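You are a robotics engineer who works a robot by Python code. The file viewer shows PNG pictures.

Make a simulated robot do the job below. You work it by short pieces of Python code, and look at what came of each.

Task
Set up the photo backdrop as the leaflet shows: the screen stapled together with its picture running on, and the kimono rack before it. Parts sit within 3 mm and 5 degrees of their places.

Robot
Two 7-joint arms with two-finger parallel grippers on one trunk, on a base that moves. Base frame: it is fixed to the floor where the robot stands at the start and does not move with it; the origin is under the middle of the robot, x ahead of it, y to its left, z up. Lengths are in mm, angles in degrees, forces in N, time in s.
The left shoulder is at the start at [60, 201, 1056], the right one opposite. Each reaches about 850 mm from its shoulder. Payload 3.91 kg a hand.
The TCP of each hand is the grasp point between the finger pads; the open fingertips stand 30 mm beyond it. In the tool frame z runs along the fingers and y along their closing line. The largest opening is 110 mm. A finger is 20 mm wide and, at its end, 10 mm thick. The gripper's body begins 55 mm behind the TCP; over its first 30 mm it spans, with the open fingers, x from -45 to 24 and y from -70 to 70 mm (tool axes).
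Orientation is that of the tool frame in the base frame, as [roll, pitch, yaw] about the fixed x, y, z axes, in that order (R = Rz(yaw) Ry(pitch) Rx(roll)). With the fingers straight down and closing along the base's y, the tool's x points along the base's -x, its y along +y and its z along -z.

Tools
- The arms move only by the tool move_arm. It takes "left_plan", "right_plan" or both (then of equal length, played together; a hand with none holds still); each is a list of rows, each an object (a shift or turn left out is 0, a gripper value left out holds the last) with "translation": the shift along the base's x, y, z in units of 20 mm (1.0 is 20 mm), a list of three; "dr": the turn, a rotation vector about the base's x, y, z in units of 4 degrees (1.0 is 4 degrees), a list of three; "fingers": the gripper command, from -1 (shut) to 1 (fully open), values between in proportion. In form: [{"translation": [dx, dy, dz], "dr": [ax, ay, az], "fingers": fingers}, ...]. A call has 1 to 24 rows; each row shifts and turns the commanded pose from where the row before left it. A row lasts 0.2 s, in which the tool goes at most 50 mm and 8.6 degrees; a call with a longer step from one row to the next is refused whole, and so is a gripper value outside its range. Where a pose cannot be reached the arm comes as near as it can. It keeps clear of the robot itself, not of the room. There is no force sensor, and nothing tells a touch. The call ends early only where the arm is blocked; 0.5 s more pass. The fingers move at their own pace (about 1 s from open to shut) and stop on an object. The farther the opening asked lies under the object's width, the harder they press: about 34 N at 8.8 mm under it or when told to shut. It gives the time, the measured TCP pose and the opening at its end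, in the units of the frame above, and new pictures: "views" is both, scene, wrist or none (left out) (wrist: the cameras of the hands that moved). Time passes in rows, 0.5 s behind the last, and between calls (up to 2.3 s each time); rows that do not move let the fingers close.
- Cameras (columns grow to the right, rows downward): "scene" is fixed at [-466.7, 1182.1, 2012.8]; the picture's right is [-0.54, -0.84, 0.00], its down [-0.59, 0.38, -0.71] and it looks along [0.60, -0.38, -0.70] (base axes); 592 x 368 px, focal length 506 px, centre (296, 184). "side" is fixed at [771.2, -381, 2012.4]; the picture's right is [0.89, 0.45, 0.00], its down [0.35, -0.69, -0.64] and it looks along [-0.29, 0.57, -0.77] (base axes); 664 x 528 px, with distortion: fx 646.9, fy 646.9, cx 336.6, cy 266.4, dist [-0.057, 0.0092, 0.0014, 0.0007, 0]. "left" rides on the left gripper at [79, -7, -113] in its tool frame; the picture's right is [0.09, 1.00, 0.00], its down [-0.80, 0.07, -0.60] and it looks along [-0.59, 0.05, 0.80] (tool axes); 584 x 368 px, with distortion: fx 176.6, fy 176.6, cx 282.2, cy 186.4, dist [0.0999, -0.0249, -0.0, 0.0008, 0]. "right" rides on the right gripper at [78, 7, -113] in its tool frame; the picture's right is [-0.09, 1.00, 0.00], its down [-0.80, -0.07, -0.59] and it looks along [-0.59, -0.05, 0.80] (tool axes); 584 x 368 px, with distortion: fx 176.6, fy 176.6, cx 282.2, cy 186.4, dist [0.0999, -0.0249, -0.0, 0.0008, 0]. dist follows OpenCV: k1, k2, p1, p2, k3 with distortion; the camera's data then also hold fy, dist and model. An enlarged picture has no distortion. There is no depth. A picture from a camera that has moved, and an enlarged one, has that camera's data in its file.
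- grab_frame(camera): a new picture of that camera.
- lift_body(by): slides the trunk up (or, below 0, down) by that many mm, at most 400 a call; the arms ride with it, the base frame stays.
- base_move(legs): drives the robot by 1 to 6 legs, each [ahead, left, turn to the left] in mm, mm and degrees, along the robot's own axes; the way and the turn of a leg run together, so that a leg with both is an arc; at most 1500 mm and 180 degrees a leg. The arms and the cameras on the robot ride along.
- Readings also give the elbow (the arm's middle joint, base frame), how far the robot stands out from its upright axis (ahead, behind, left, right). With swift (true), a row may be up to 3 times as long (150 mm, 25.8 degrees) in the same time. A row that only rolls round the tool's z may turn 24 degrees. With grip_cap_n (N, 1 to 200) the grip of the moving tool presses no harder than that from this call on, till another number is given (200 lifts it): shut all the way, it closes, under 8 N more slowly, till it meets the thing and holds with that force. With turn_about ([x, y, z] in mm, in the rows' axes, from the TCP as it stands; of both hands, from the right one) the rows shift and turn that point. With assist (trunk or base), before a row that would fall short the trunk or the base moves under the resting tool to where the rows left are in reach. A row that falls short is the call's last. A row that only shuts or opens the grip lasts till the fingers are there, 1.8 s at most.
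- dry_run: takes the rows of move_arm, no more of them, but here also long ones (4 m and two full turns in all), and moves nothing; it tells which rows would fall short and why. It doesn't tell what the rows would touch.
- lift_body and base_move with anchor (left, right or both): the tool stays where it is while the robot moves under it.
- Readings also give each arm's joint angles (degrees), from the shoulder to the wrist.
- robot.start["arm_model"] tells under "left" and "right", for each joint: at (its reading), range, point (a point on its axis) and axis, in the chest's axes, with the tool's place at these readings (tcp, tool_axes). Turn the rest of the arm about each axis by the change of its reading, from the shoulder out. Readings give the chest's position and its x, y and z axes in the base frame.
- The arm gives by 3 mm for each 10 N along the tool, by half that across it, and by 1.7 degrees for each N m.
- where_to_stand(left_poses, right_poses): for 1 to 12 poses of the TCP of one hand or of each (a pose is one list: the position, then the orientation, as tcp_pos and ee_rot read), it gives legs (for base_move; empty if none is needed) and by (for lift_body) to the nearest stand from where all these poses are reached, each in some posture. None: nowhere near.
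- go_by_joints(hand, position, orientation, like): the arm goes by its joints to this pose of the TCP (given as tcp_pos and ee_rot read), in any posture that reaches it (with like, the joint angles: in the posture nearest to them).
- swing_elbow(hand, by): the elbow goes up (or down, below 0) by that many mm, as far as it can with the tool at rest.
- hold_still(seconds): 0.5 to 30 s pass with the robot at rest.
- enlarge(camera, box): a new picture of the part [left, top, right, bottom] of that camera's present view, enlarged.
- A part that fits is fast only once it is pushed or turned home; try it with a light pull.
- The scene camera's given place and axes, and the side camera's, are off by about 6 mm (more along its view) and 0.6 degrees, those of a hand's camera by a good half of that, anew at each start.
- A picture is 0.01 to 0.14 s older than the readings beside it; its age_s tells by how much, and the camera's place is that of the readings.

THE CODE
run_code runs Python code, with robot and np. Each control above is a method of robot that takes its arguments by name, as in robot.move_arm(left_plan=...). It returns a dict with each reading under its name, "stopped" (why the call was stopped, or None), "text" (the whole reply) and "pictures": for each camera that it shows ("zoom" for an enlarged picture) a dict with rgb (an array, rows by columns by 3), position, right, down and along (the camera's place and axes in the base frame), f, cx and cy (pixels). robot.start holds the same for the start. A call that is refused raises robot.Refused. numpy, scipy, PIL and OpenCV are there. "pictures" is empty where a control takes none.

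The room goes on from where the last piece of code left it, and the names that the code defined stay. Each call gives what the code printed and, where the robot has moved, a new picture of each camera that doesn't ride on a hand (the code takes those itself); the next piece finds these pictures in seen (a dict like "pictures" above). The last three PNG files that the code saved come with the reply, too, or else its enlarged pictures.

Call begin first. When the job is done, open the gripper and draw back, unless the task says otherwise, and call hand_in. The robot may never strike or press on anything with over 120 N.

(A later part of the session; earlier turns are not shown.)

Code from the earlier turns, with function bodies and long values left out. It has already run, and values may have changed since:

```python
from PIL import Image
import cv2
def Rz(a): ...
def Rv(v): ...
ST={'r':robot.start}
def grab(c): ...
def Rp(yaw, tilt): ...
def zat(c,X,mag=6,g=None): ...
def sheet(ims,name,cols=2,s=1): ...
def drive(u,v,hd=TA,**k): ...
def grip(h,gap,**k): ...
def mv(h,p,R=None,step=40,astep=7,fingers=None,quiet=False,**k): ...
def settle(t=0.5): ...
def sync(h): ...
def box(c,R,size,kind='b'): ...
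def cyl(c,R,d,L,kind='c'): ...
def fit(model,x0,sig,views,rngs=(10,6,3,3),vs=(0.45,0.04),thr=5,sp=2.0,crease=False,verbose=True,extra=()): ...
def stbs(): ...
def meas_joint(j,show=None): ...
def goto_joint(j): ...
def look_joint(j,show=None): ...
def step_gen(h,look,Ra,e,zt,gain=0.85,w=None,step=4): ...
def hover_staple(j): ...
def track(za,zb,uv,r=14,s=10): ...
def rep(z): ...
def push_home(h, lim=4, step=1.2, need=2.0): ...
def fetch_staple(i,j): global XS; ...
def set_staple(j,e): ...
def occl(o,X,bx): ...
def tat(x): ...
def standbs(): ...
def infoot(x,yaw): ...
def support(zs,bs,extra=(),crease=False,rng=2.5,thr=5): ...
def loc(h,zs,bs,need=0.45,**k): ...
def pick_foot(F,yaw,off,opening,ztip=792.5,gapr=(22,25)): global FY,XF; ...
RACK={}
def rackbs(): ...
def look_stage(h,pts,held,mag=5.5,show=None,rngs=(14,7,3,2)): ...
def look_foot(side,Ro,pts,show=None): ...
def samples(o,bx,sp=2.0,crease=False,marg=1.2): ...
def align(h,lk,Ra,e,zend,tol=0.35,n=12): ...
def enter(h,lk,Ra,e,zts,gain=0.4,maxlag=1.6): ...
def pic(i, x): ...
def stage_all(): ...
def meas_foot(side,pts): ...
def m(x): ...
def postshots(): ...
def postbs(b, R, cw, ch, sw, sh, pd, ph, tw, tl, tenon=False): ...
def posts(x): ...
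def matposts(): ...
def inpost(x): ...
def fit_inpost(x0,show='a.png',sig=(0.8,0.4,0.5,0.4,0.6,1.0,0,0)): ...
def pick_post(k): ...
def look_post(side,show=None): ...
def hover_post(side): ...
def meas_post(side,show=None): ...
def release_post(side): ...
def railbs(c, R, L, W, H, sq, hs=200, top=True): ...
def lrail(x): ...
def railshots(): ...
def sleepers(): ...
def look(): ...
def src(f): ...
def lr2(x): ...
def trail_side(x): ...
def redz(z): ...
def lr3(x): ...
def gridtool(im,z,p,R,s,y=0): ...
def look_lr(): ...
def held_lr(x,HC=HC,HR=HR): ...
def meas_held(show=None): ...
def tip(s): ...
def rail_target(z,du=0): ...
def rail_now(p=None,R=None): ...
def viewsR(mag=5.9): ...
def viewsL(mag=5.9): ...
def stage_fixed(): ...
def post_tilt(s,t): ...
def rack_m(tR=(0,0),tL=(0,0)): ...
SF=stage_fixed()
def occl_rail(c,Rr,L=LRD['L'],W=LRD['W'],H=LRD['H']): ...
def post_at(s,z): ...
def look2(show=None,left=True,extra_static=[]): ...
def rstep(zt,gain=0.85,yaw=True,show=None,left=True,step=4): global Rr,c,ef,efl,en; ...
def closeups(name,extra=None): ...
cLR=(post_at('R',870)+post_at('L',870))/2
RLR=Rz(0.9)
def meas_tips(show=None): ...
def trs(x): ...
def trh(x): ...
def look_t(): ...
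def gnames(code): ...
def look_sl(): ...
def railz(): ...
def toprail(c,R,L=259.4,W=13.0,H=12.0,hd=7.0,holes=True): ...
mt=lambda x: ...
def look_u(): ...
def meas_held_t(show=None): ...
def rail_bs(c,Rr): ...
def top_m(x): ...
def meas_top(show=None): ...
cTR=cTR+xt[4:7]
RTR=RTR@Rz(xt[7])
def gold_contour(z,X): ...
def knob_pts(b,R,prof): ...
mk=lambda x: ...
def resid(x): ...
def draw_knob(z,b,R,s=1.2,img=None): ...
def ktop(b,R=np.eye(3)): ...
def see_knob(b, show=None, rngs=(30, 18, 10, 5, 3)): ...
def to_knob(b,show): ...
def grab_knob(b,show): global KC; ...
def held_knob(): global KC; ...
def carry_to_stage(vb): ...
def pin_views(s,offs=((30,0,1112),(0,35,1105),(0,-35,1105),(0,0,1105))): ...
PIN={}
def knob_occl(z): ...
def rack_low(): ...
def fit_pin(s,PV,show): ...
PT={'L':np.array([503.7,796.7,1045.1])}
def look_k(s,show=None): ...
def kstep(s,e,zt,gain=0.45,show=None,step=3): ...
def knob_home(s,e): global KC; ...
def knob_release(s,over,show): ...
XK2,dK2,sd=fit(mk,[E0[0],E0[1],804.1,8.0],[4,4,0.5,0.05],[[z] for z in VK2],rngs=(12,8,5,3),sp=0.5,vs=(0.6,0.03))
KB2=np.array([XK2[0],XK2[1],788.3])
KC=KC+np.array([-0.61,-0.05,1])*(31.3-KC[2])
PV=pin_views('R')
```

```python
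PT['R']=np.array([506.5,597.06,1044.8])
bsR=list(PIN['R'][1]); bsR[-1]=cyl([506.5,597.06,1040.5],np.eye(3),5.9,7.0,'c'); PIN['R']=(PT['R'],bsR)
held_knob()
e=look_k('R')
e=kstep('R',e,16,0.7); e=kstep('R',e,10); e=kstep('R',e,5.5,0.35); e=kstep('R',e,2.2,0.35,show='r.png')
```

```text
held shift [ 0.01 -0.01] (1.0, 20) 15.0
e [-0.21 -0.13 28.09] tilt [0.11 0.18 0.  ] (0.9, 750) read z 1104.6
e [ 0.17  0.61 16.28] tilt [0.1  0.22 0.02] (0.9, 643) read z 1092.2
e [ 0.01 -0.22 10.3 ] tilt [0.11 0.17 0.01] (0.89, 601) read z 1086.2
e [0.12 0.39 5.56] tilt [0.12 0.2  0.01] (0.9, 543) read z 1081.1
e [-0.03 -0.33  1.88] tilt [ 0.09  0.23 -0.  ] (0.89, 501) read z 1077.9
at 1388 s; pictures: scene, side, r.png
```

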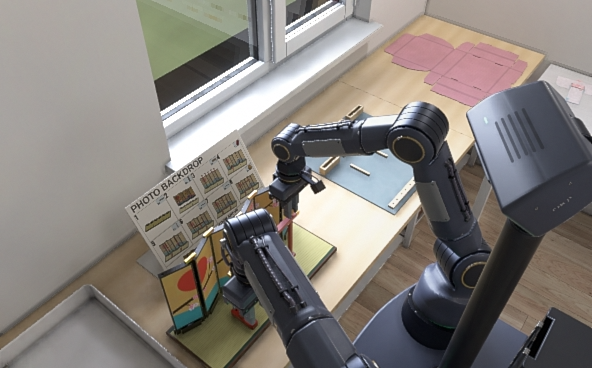

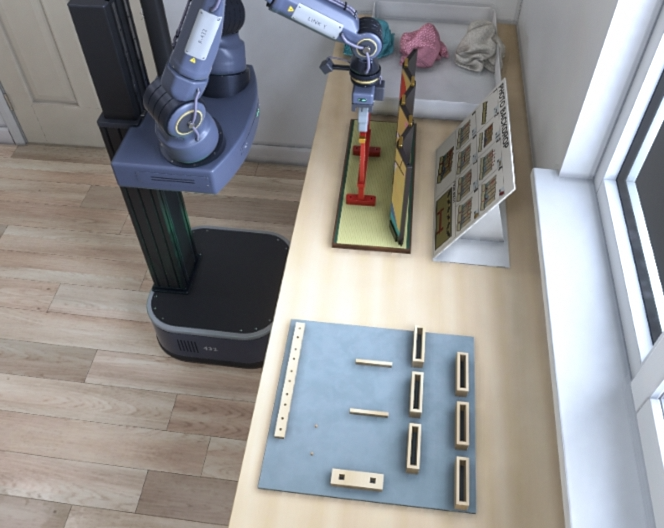

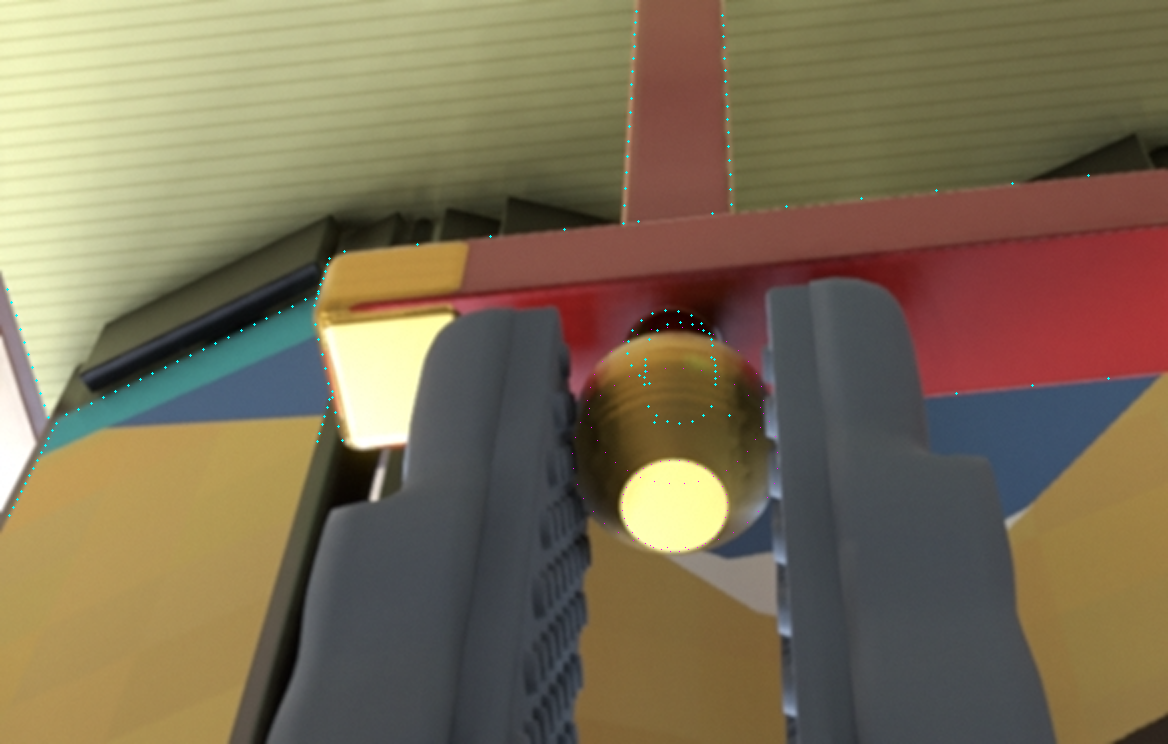

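```python
KC0=KC.copy(); ok_=True
for zt in(0.2,-1.8,-3.8,-5.8):
    e=kstep('R',e,zt,gain=0.2,step=1.2,show='r.png'); held_knob(); slip=KC-KC0; KC=KC0.copy()
    if e[2]>zt+1.1 or np.abs(slip).max()>0.5: print('held up',slip); ok_=False; break
if ok_: e,over=knob_home('R',e)
```

```text
e [ 0.58 -0.49  0.41] tilt [ 0.07  0.22 -0.01] (0.87, 486) read z 1075.2
held shift [ 0.01 -0.  ] (1.0, 20) 15.0
e [ 0.66 -0.04 -1.95] tilt [0.11 0.21 0.  ] (0.9, 491) read z 1074.8
held shift [ 0.01 -0.  ] (1.0, 20) 15.0
e [-0.03  0.02 -3.45] tilt [ 0.11  0.23 -0.  ] (0.89, 479) read z 1072.1
held shift [ 0. -0.] (1.0, 20) 15.0
e [ 0.05  0.43 -5.43] tilt [0.05 0.25 0.  ] (0.89, 477) read z 1070.4
held shift [-0. -0.] (1.0, 20) 15.0
e [ 0.5   0.16 -7.4 ] tilt [ 0.1   0.22 -0.  ] (0.9, 466) read z 1068.1
held shift [0. 0.] (0.95, 20) 15.0
   over -0.7 slip [0. 0. 0.]
e [ 0.51  0.17 -8.83] tilt [ 0.08  0.2  -0.01] (0.89, 461) read z 1066.0
held shift [-0. -0.] (1.0, 20) 15.0
   over -0.8 slip [-0. -0.  0.]
e [-0.02  0.52 -7.95] tilt [0.17 0.16 0.03] (0.87, 467) read z 1066.8
held shift [-0. -0.] (1.0, 20) 15.0
   over 1.4 slip [-0. -0.  0.]
e [ 0.69  0.27 -8.56] tilt [0.19 0.12 0.07] (0.88, 458) read z 1067.0
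held shift [0.03 0.  ] (1.0, 20) 15.0
   over 2.1 slip [0.03 0.   0.  ]
at 1397 s; pictures: scene, side, r.png
```

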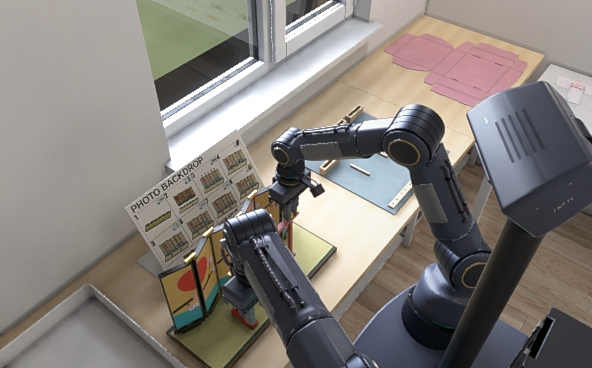

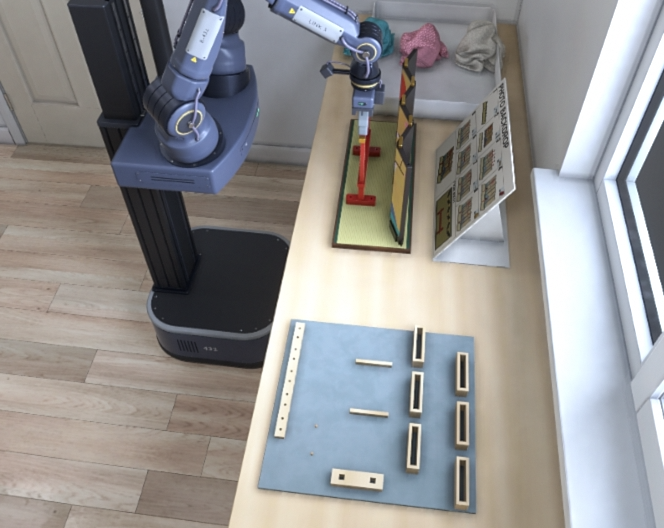

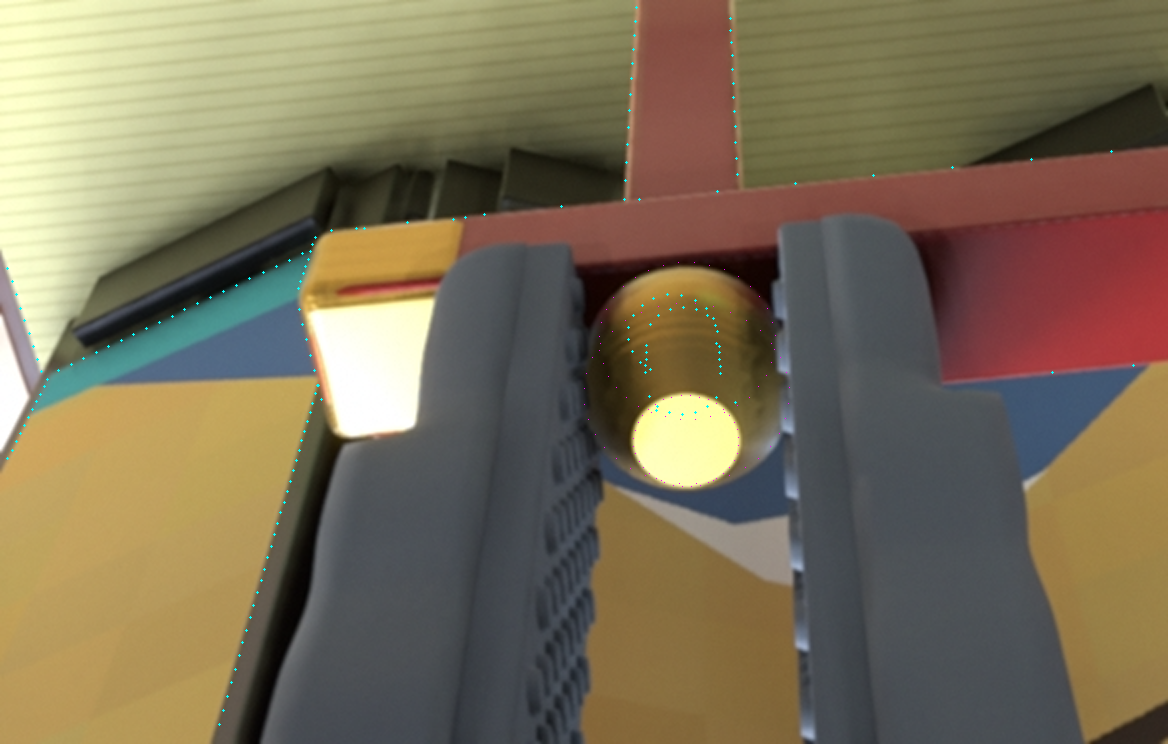

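```python
knob_release('R',over+0.8,'r.png')
```

```text
29.7
right at [ 505.    598.05 1106.6 ] err [-0.48 -0.29 -0.18] [-0.01 -0.04 -0.06] q [-48.  37. -44.  89.   6.  66.   6.]
right at [ 469.95  667.52 1100.9 ] err [-0.05 -0.81  0.9 ] [ 0.1  0.2 -0. ] q [-56.  38. -42.  93.   7.  64.  16.]
at 1404 s; pictures: scene, side, r.png
```

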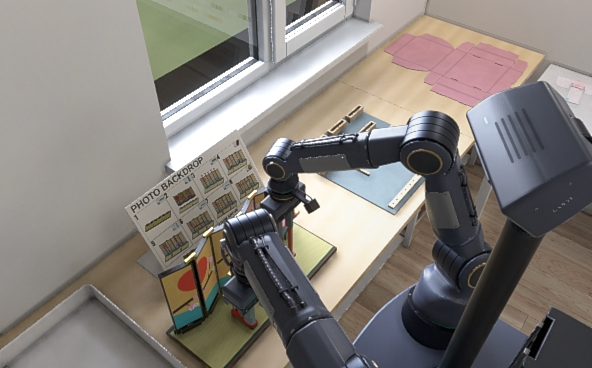

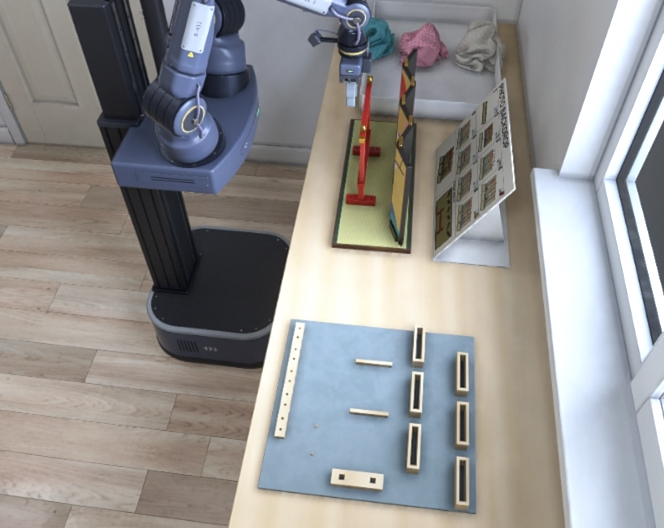

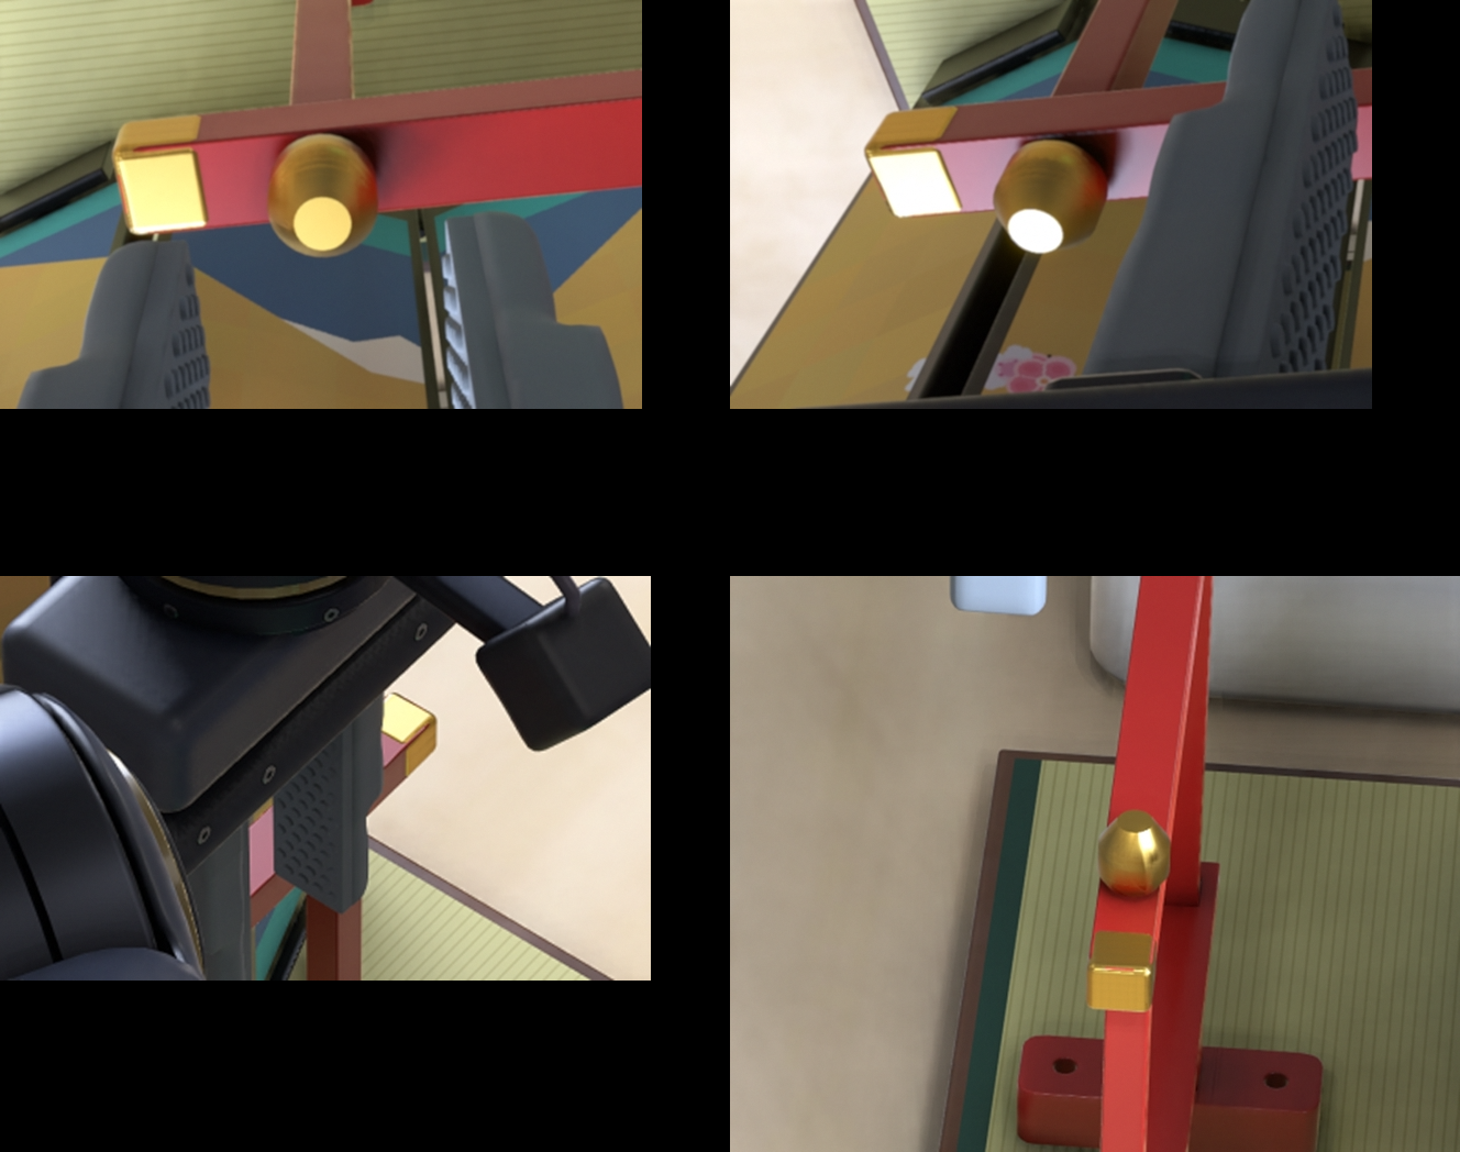

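```python
grip('right',110,grip_cap_n=200)
mv('right',[440,640,1160],Rp(0,0),step=20)
drive(0,830); sync('right'); sync('left')
mv('right',[400,690,1150],Rp(0,0),step=20)
mv('right',[400,690,1085],Rp(0,32),step=12,astep=4); settle(1.0)
g=grab('right'); Image.fromarray(cv2.resize(g['rgb'][::-1,::-1].copy(),None,fx=2,fy=2,interpolation=cv2.INTER_CUBIC)).save('r0.png')
flip=lambda z:z['rgb'][::-1,::-1]
ZF=[zat('right',X_,5.9,g) for X_ in([503.7,796.7,1035],[506.5,597,1035],[503.5,796.5,850],[506.5,597,850])]
sheet([flip(z) for z in ZF],'r1.png',s=1.25)
```

```text
right at [ 439.45  638.4  1160.6 ] err [-0.55 -1.6   0.6 ] [-0.3 -0.4 -0. ] q [-64.  28. -48.  95.   1.  72.  17.]
base (array([  3.65, 833.09]), 19.8)
right at [ 400.15  690.37 1150.8 ] err [0.15 0.37 0.8 ] [ 0.2  0.1 -0. ] q [-62.  20. -51. 102.  -4.  69.  14.]
right at [ 400.32  688.19 1084.3 ] err [ 0.32 -1.81 -0.7 ] [ 0.09  0.1  -0.25] q [-84.  18. -68. 131. -33.  19.  44.]
at 1412 s; pictures: scene, side, r0.png, r1.png
```

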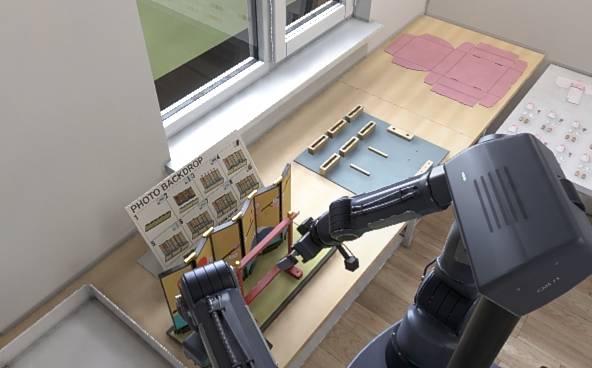

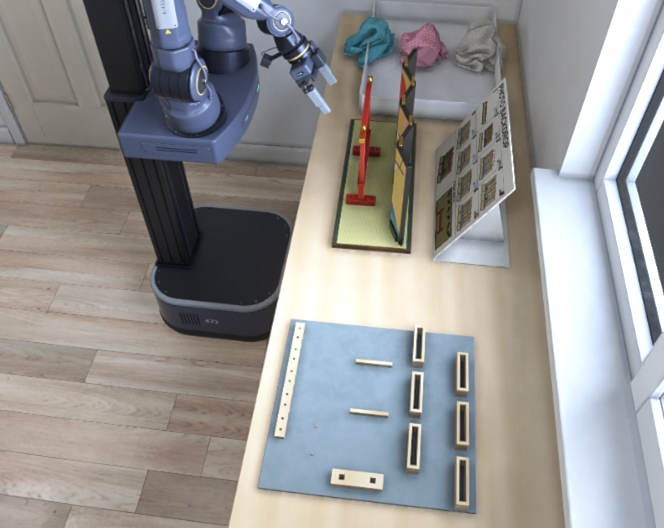

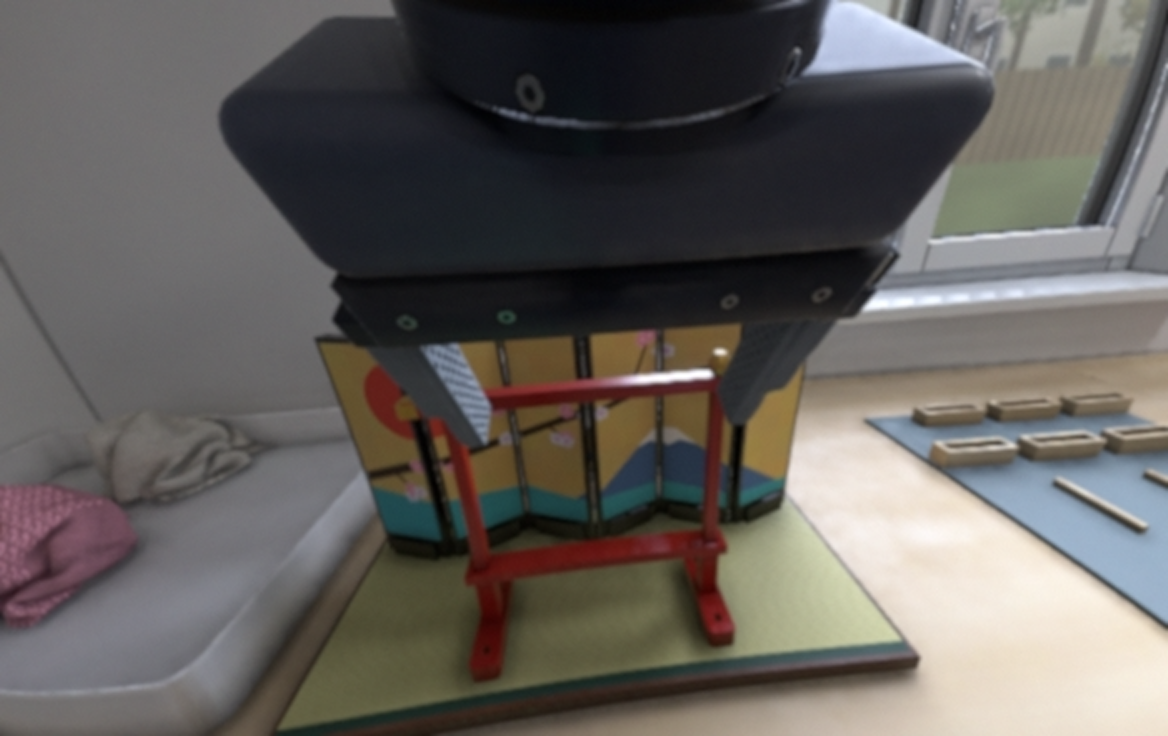

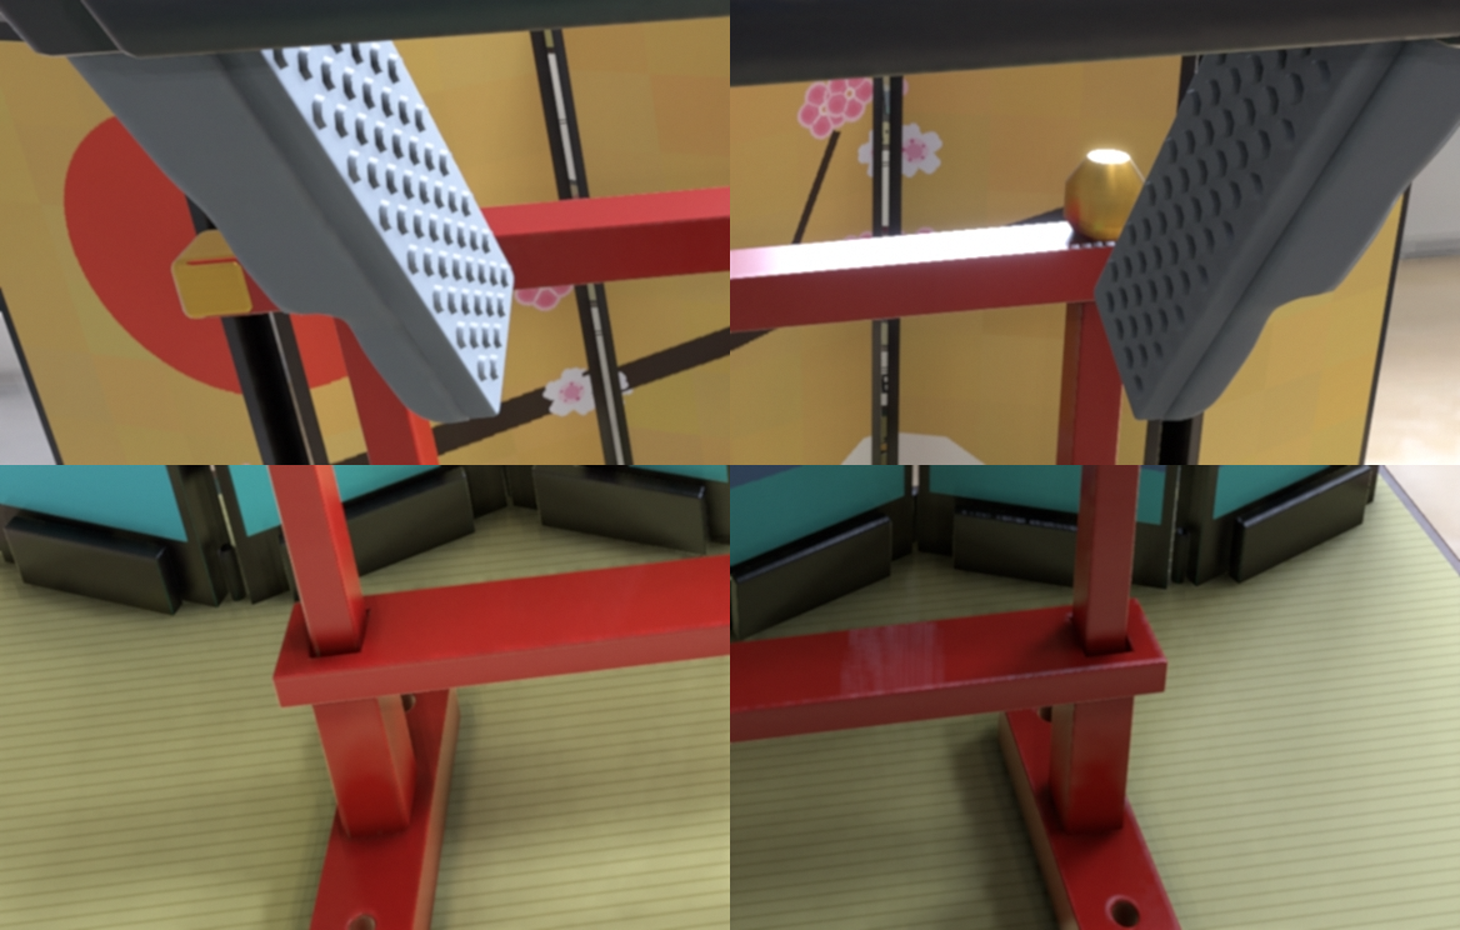

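```python
mv('right',[420,690,1175],Rp(0,32),step=12); settle(1.0)
g=grab('right'); Image.fromarray(cv2.resize(g['rgb'][::-1,::-1].copy(),None,fx=2,fy=2,interpolation=cv2.INTER_CUBIC)).save('r0.png')
ZG=[zat('right',X_,5.9,g) for X_ in([503.7,796.7,1035],[506.5,597,1035],[600,800,1058],[600,620,1058])]
sheet([flip(z) for z in ZG],'r1.png',s=1.25)
def fin_m(x):
    bs=SF+RACK['R'][:7]+RACK['L'][:7]+[box(cLR+x[0:3],RLR@Rz(x[3]),[19.6,225.7,9.7],'b'),box(cTR+x[4:7],RTR@Rz(x[7])@Rv([x[8],0,0]),[13.6,259.4,12],'b')]
    return bs+ktop(np.array([503.7,796.7,1037.0])+x[9:12])+ktop(np.array([506.5,597.06,1037.0])+x[12:15])
ZG2=[zat('right',X_,5.9,g) for X_ in([503.5,796.5,850],[506.5,597,850])]
xf,df,sd=fit(fin_m,np.zeros(15),[1,1,1,.3,1,1,1,.3,.3,1,1,1,1,1,1],[ZF[1:],ZG[:2]+ZG2,PV[0][1][2:]],rngs=(10,6,3,2),vs=(1.0,0.05),sp=1.3); print(df[:,:3])
```

```text
right at [ 419.07  689.13 1174.3 ] err [-0.93 -0.87 -0.7 ] [ 0.   0.4 -0.2] q [-96.   5. -72. 118. -37.  43.  43.]
fit [-0.01  0.08 -0.6  -0.21 -0.26 -0.07 -0.29 -0.19 -0.02  0.06  0.22  0.19  0.33 -0.09 -0.26] 
 sd [0.12 0.08 0.2  0.06 0.18 0.2  0.2  0.13 0.14 0.73 0.39 0.63 0.3  0.22 0.27] n 1911 med 0.51 inl 0.85
[[-0.06 -0.71  1.37]
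 [-0.19 -0.99  1.52]
 [-0.04 -0.56  0.06]]
at 1415 s; pictures: scene, side, r0.png, r1.png
```

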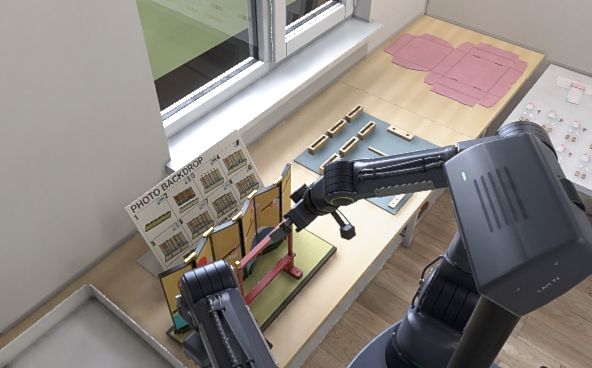

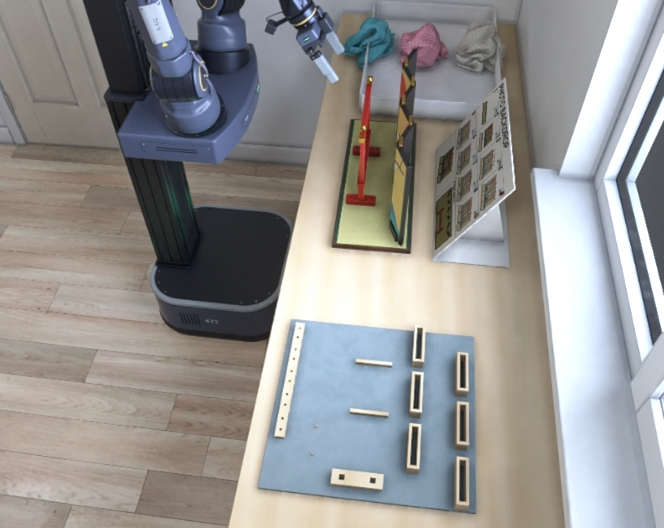

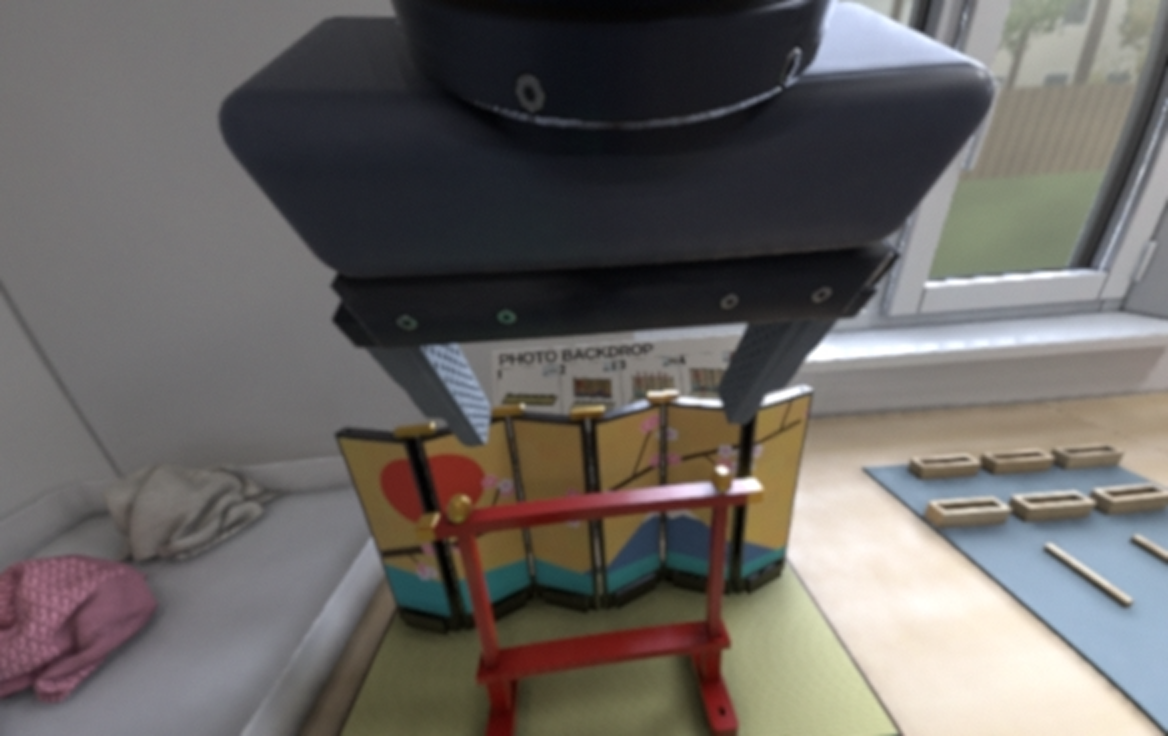

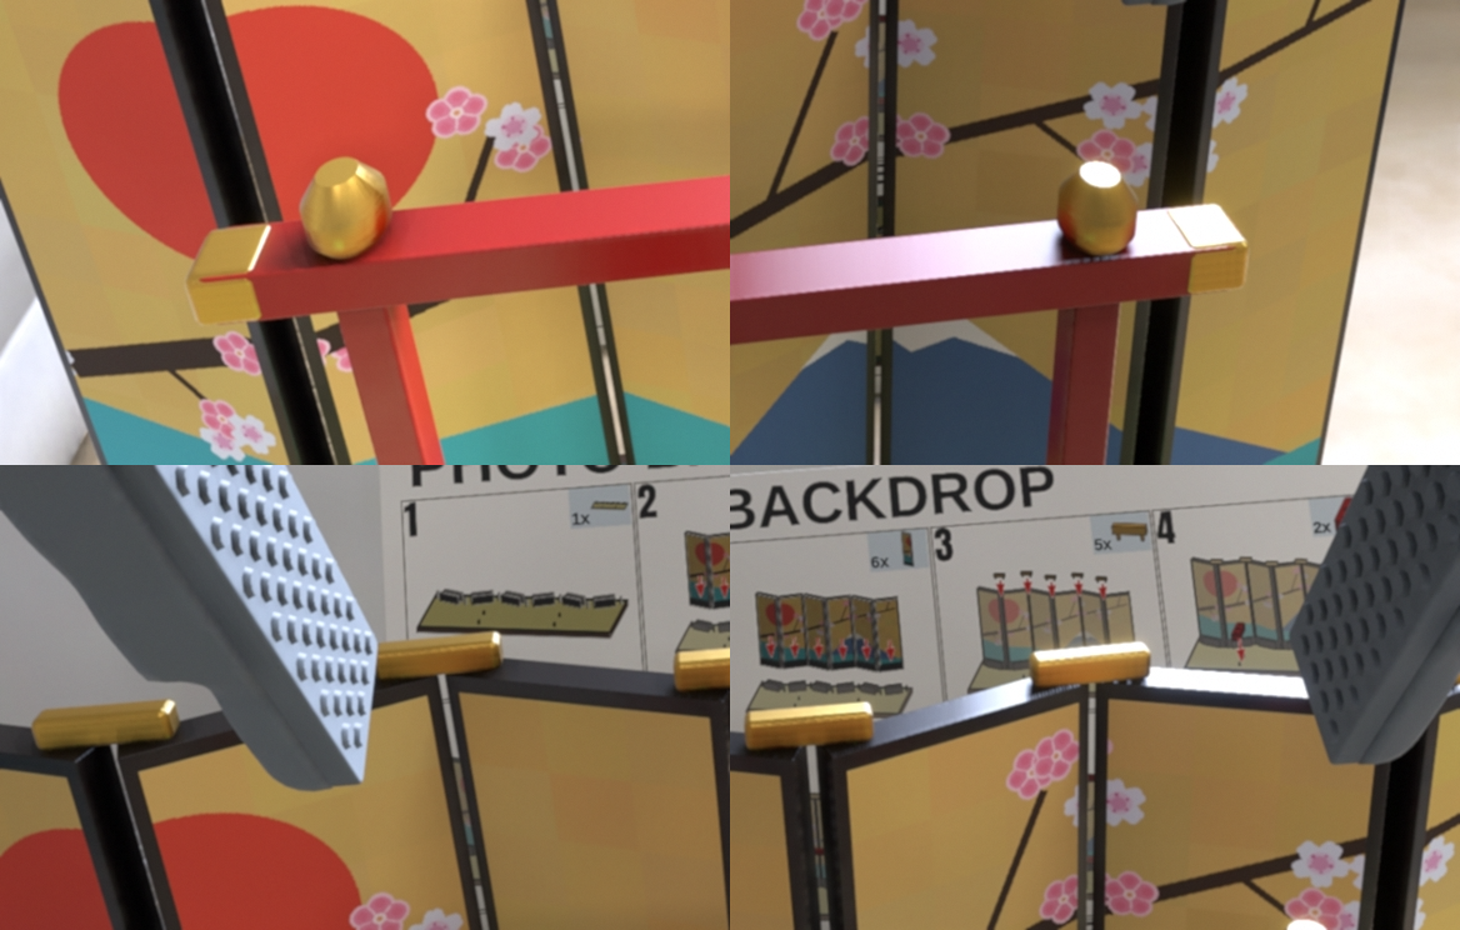

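```python
mv('right',[400,620,1175],Rp(0,32),step=15); settle(1.0)
g=grab('right'); z5=zat('right',[595,545,1058],5.9,g)
mv('right',[370,640,1200],Rp(0,0),step=15,astep=5)
grip('left',110,grip_cap_n=200)
drive(-150,600); sync('right'); sync('left'); settle(3.0)
gs=grab('side'); gc=grab('scene')
sheet([zat('scene',[560,700,930],2.6,gc),zat('side',[560,690,940],2.8,gs),flip(z5),zat('side',[580,20,800],2.6,gs)],'r.png',s=1.15)
print(ST['r']['text'][:700])
```

```text
right at [ 401.61  618.65 1175.4 ] err [ 1.61 -1.35  0.4 ] [ 0.   0.2 -0.2] q [-92. -21. -61. 122. -59.  60.  51.]
right at [ 370.21  638.81 1202.4 ] err [ 0.21 -1.19  2.4 ] [ 0.4 -0.1 -0.1] q [-129.  -17.  -97.  101.  -33.   89.   38.]
base (array([-154.43,  595.53]), 19.6)
time: 1426.8
left_tcp_pos: [-124.8, 797.0, 1197.6]
left_ee_rot: [-180.0, -0.2, -160.9]
left_finger_gap: 110.0
left_joint angles: [-22.7, -6.5, -1.2, 111.8, -18.8, 83.0, 24.8]
left_elbow: [-433.7, 830.5, 1445.0]
right_tcp_pos: [64.7, 455.5, 1200.5]
right_ee_rot: [179.7, 0.0, -160.1]
right_finger_gap: 110.0
right_joint angles: [-129.7, -16.9, -97.2, 101.4, -33.1, 89.1, 37.9]
right_elbow: [-102.0, 190.3, 1411.4]
trunk travel left (down, up): [-577.0, 13.0]
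robot x, y, heading: [-348.8, 506.9, 19.6]
stands out: [422.0, 287.0, 402.0, 464.0]
chest position: [-345.3, 509.5, 1133.4]
chest axes: [[0.9419, 0.3358, -0.001], [-0.3358, 0.9419, 0.0001], [0.001, 0.0003, 1.0]]
at 1427 s; pictures: scene, side, r.png
```

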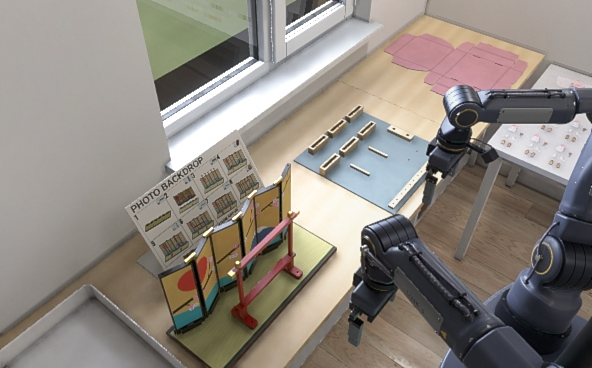

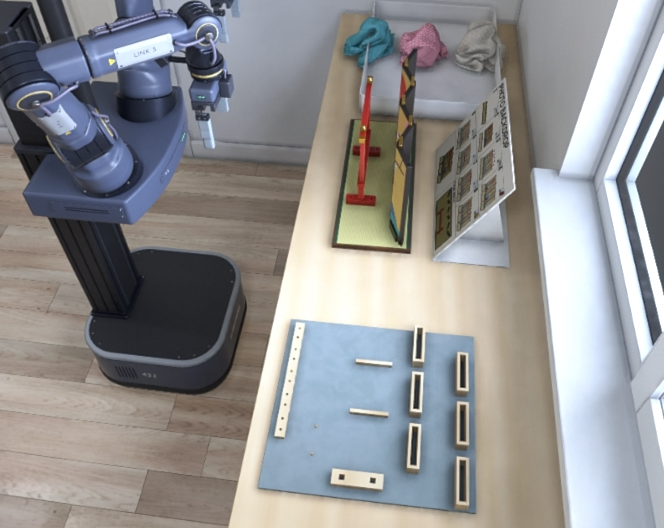

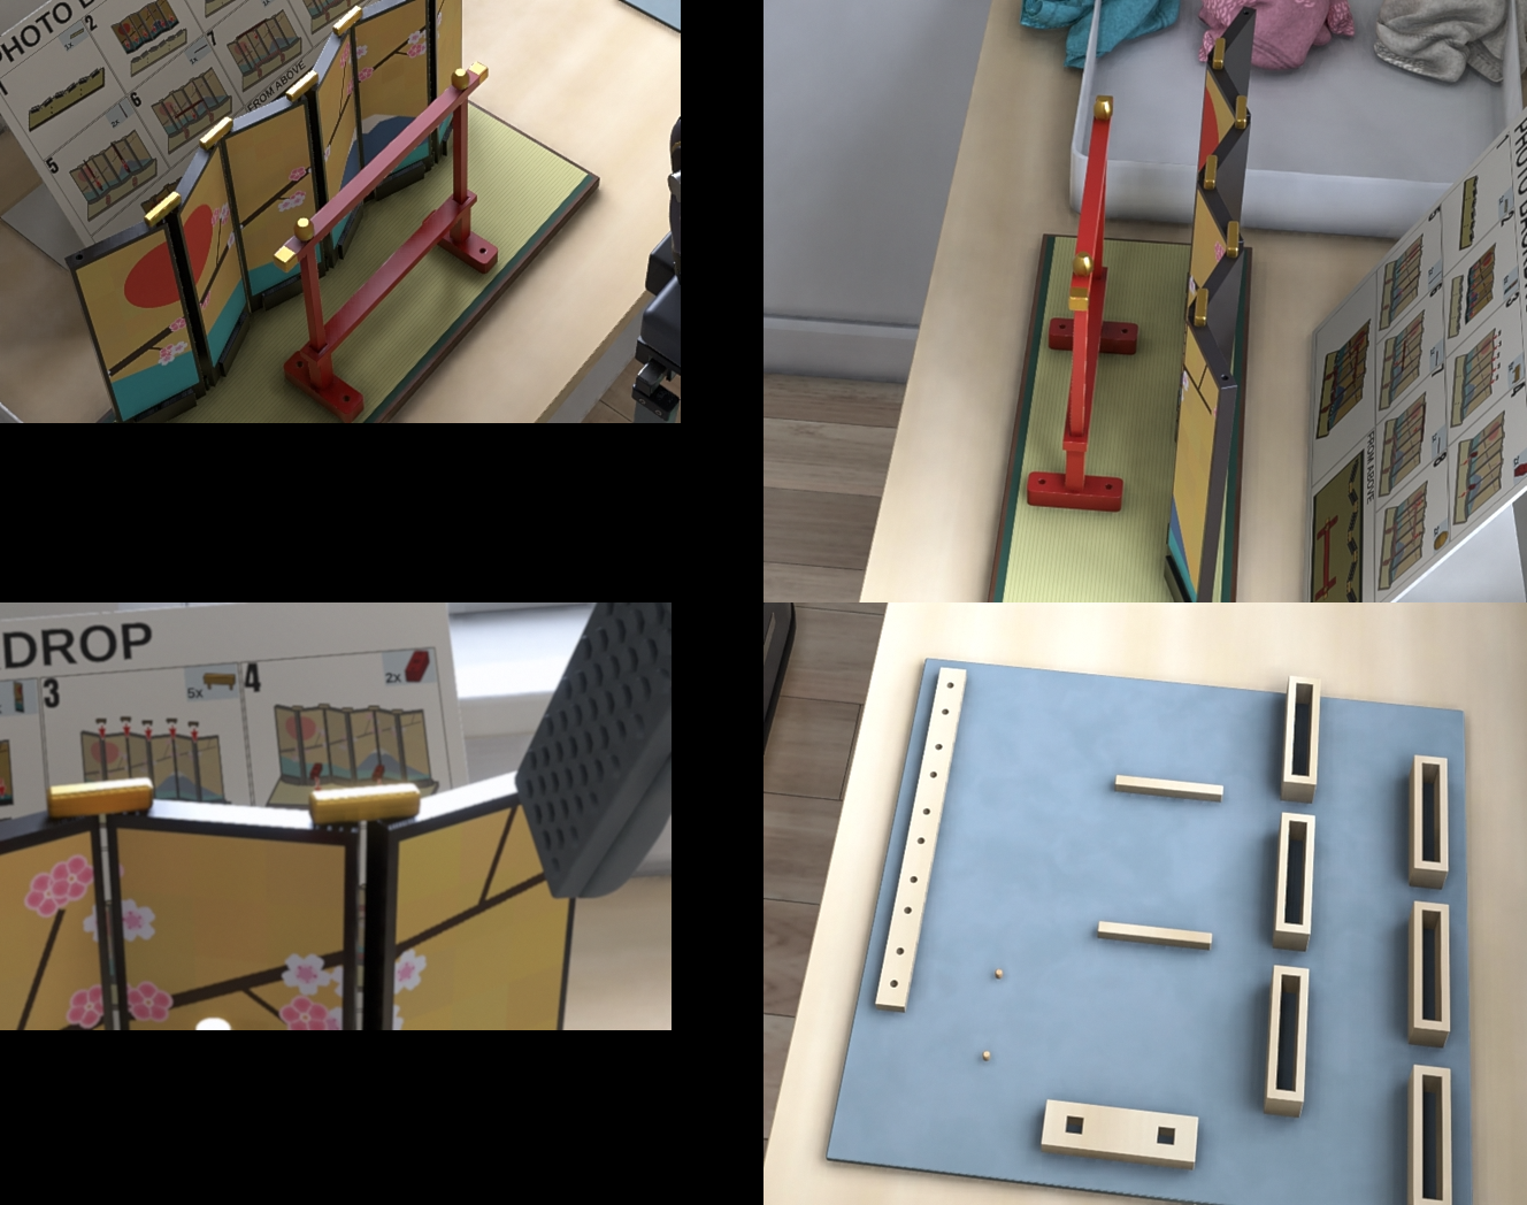

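Request:
hand_in()

```text
Handed in.
```

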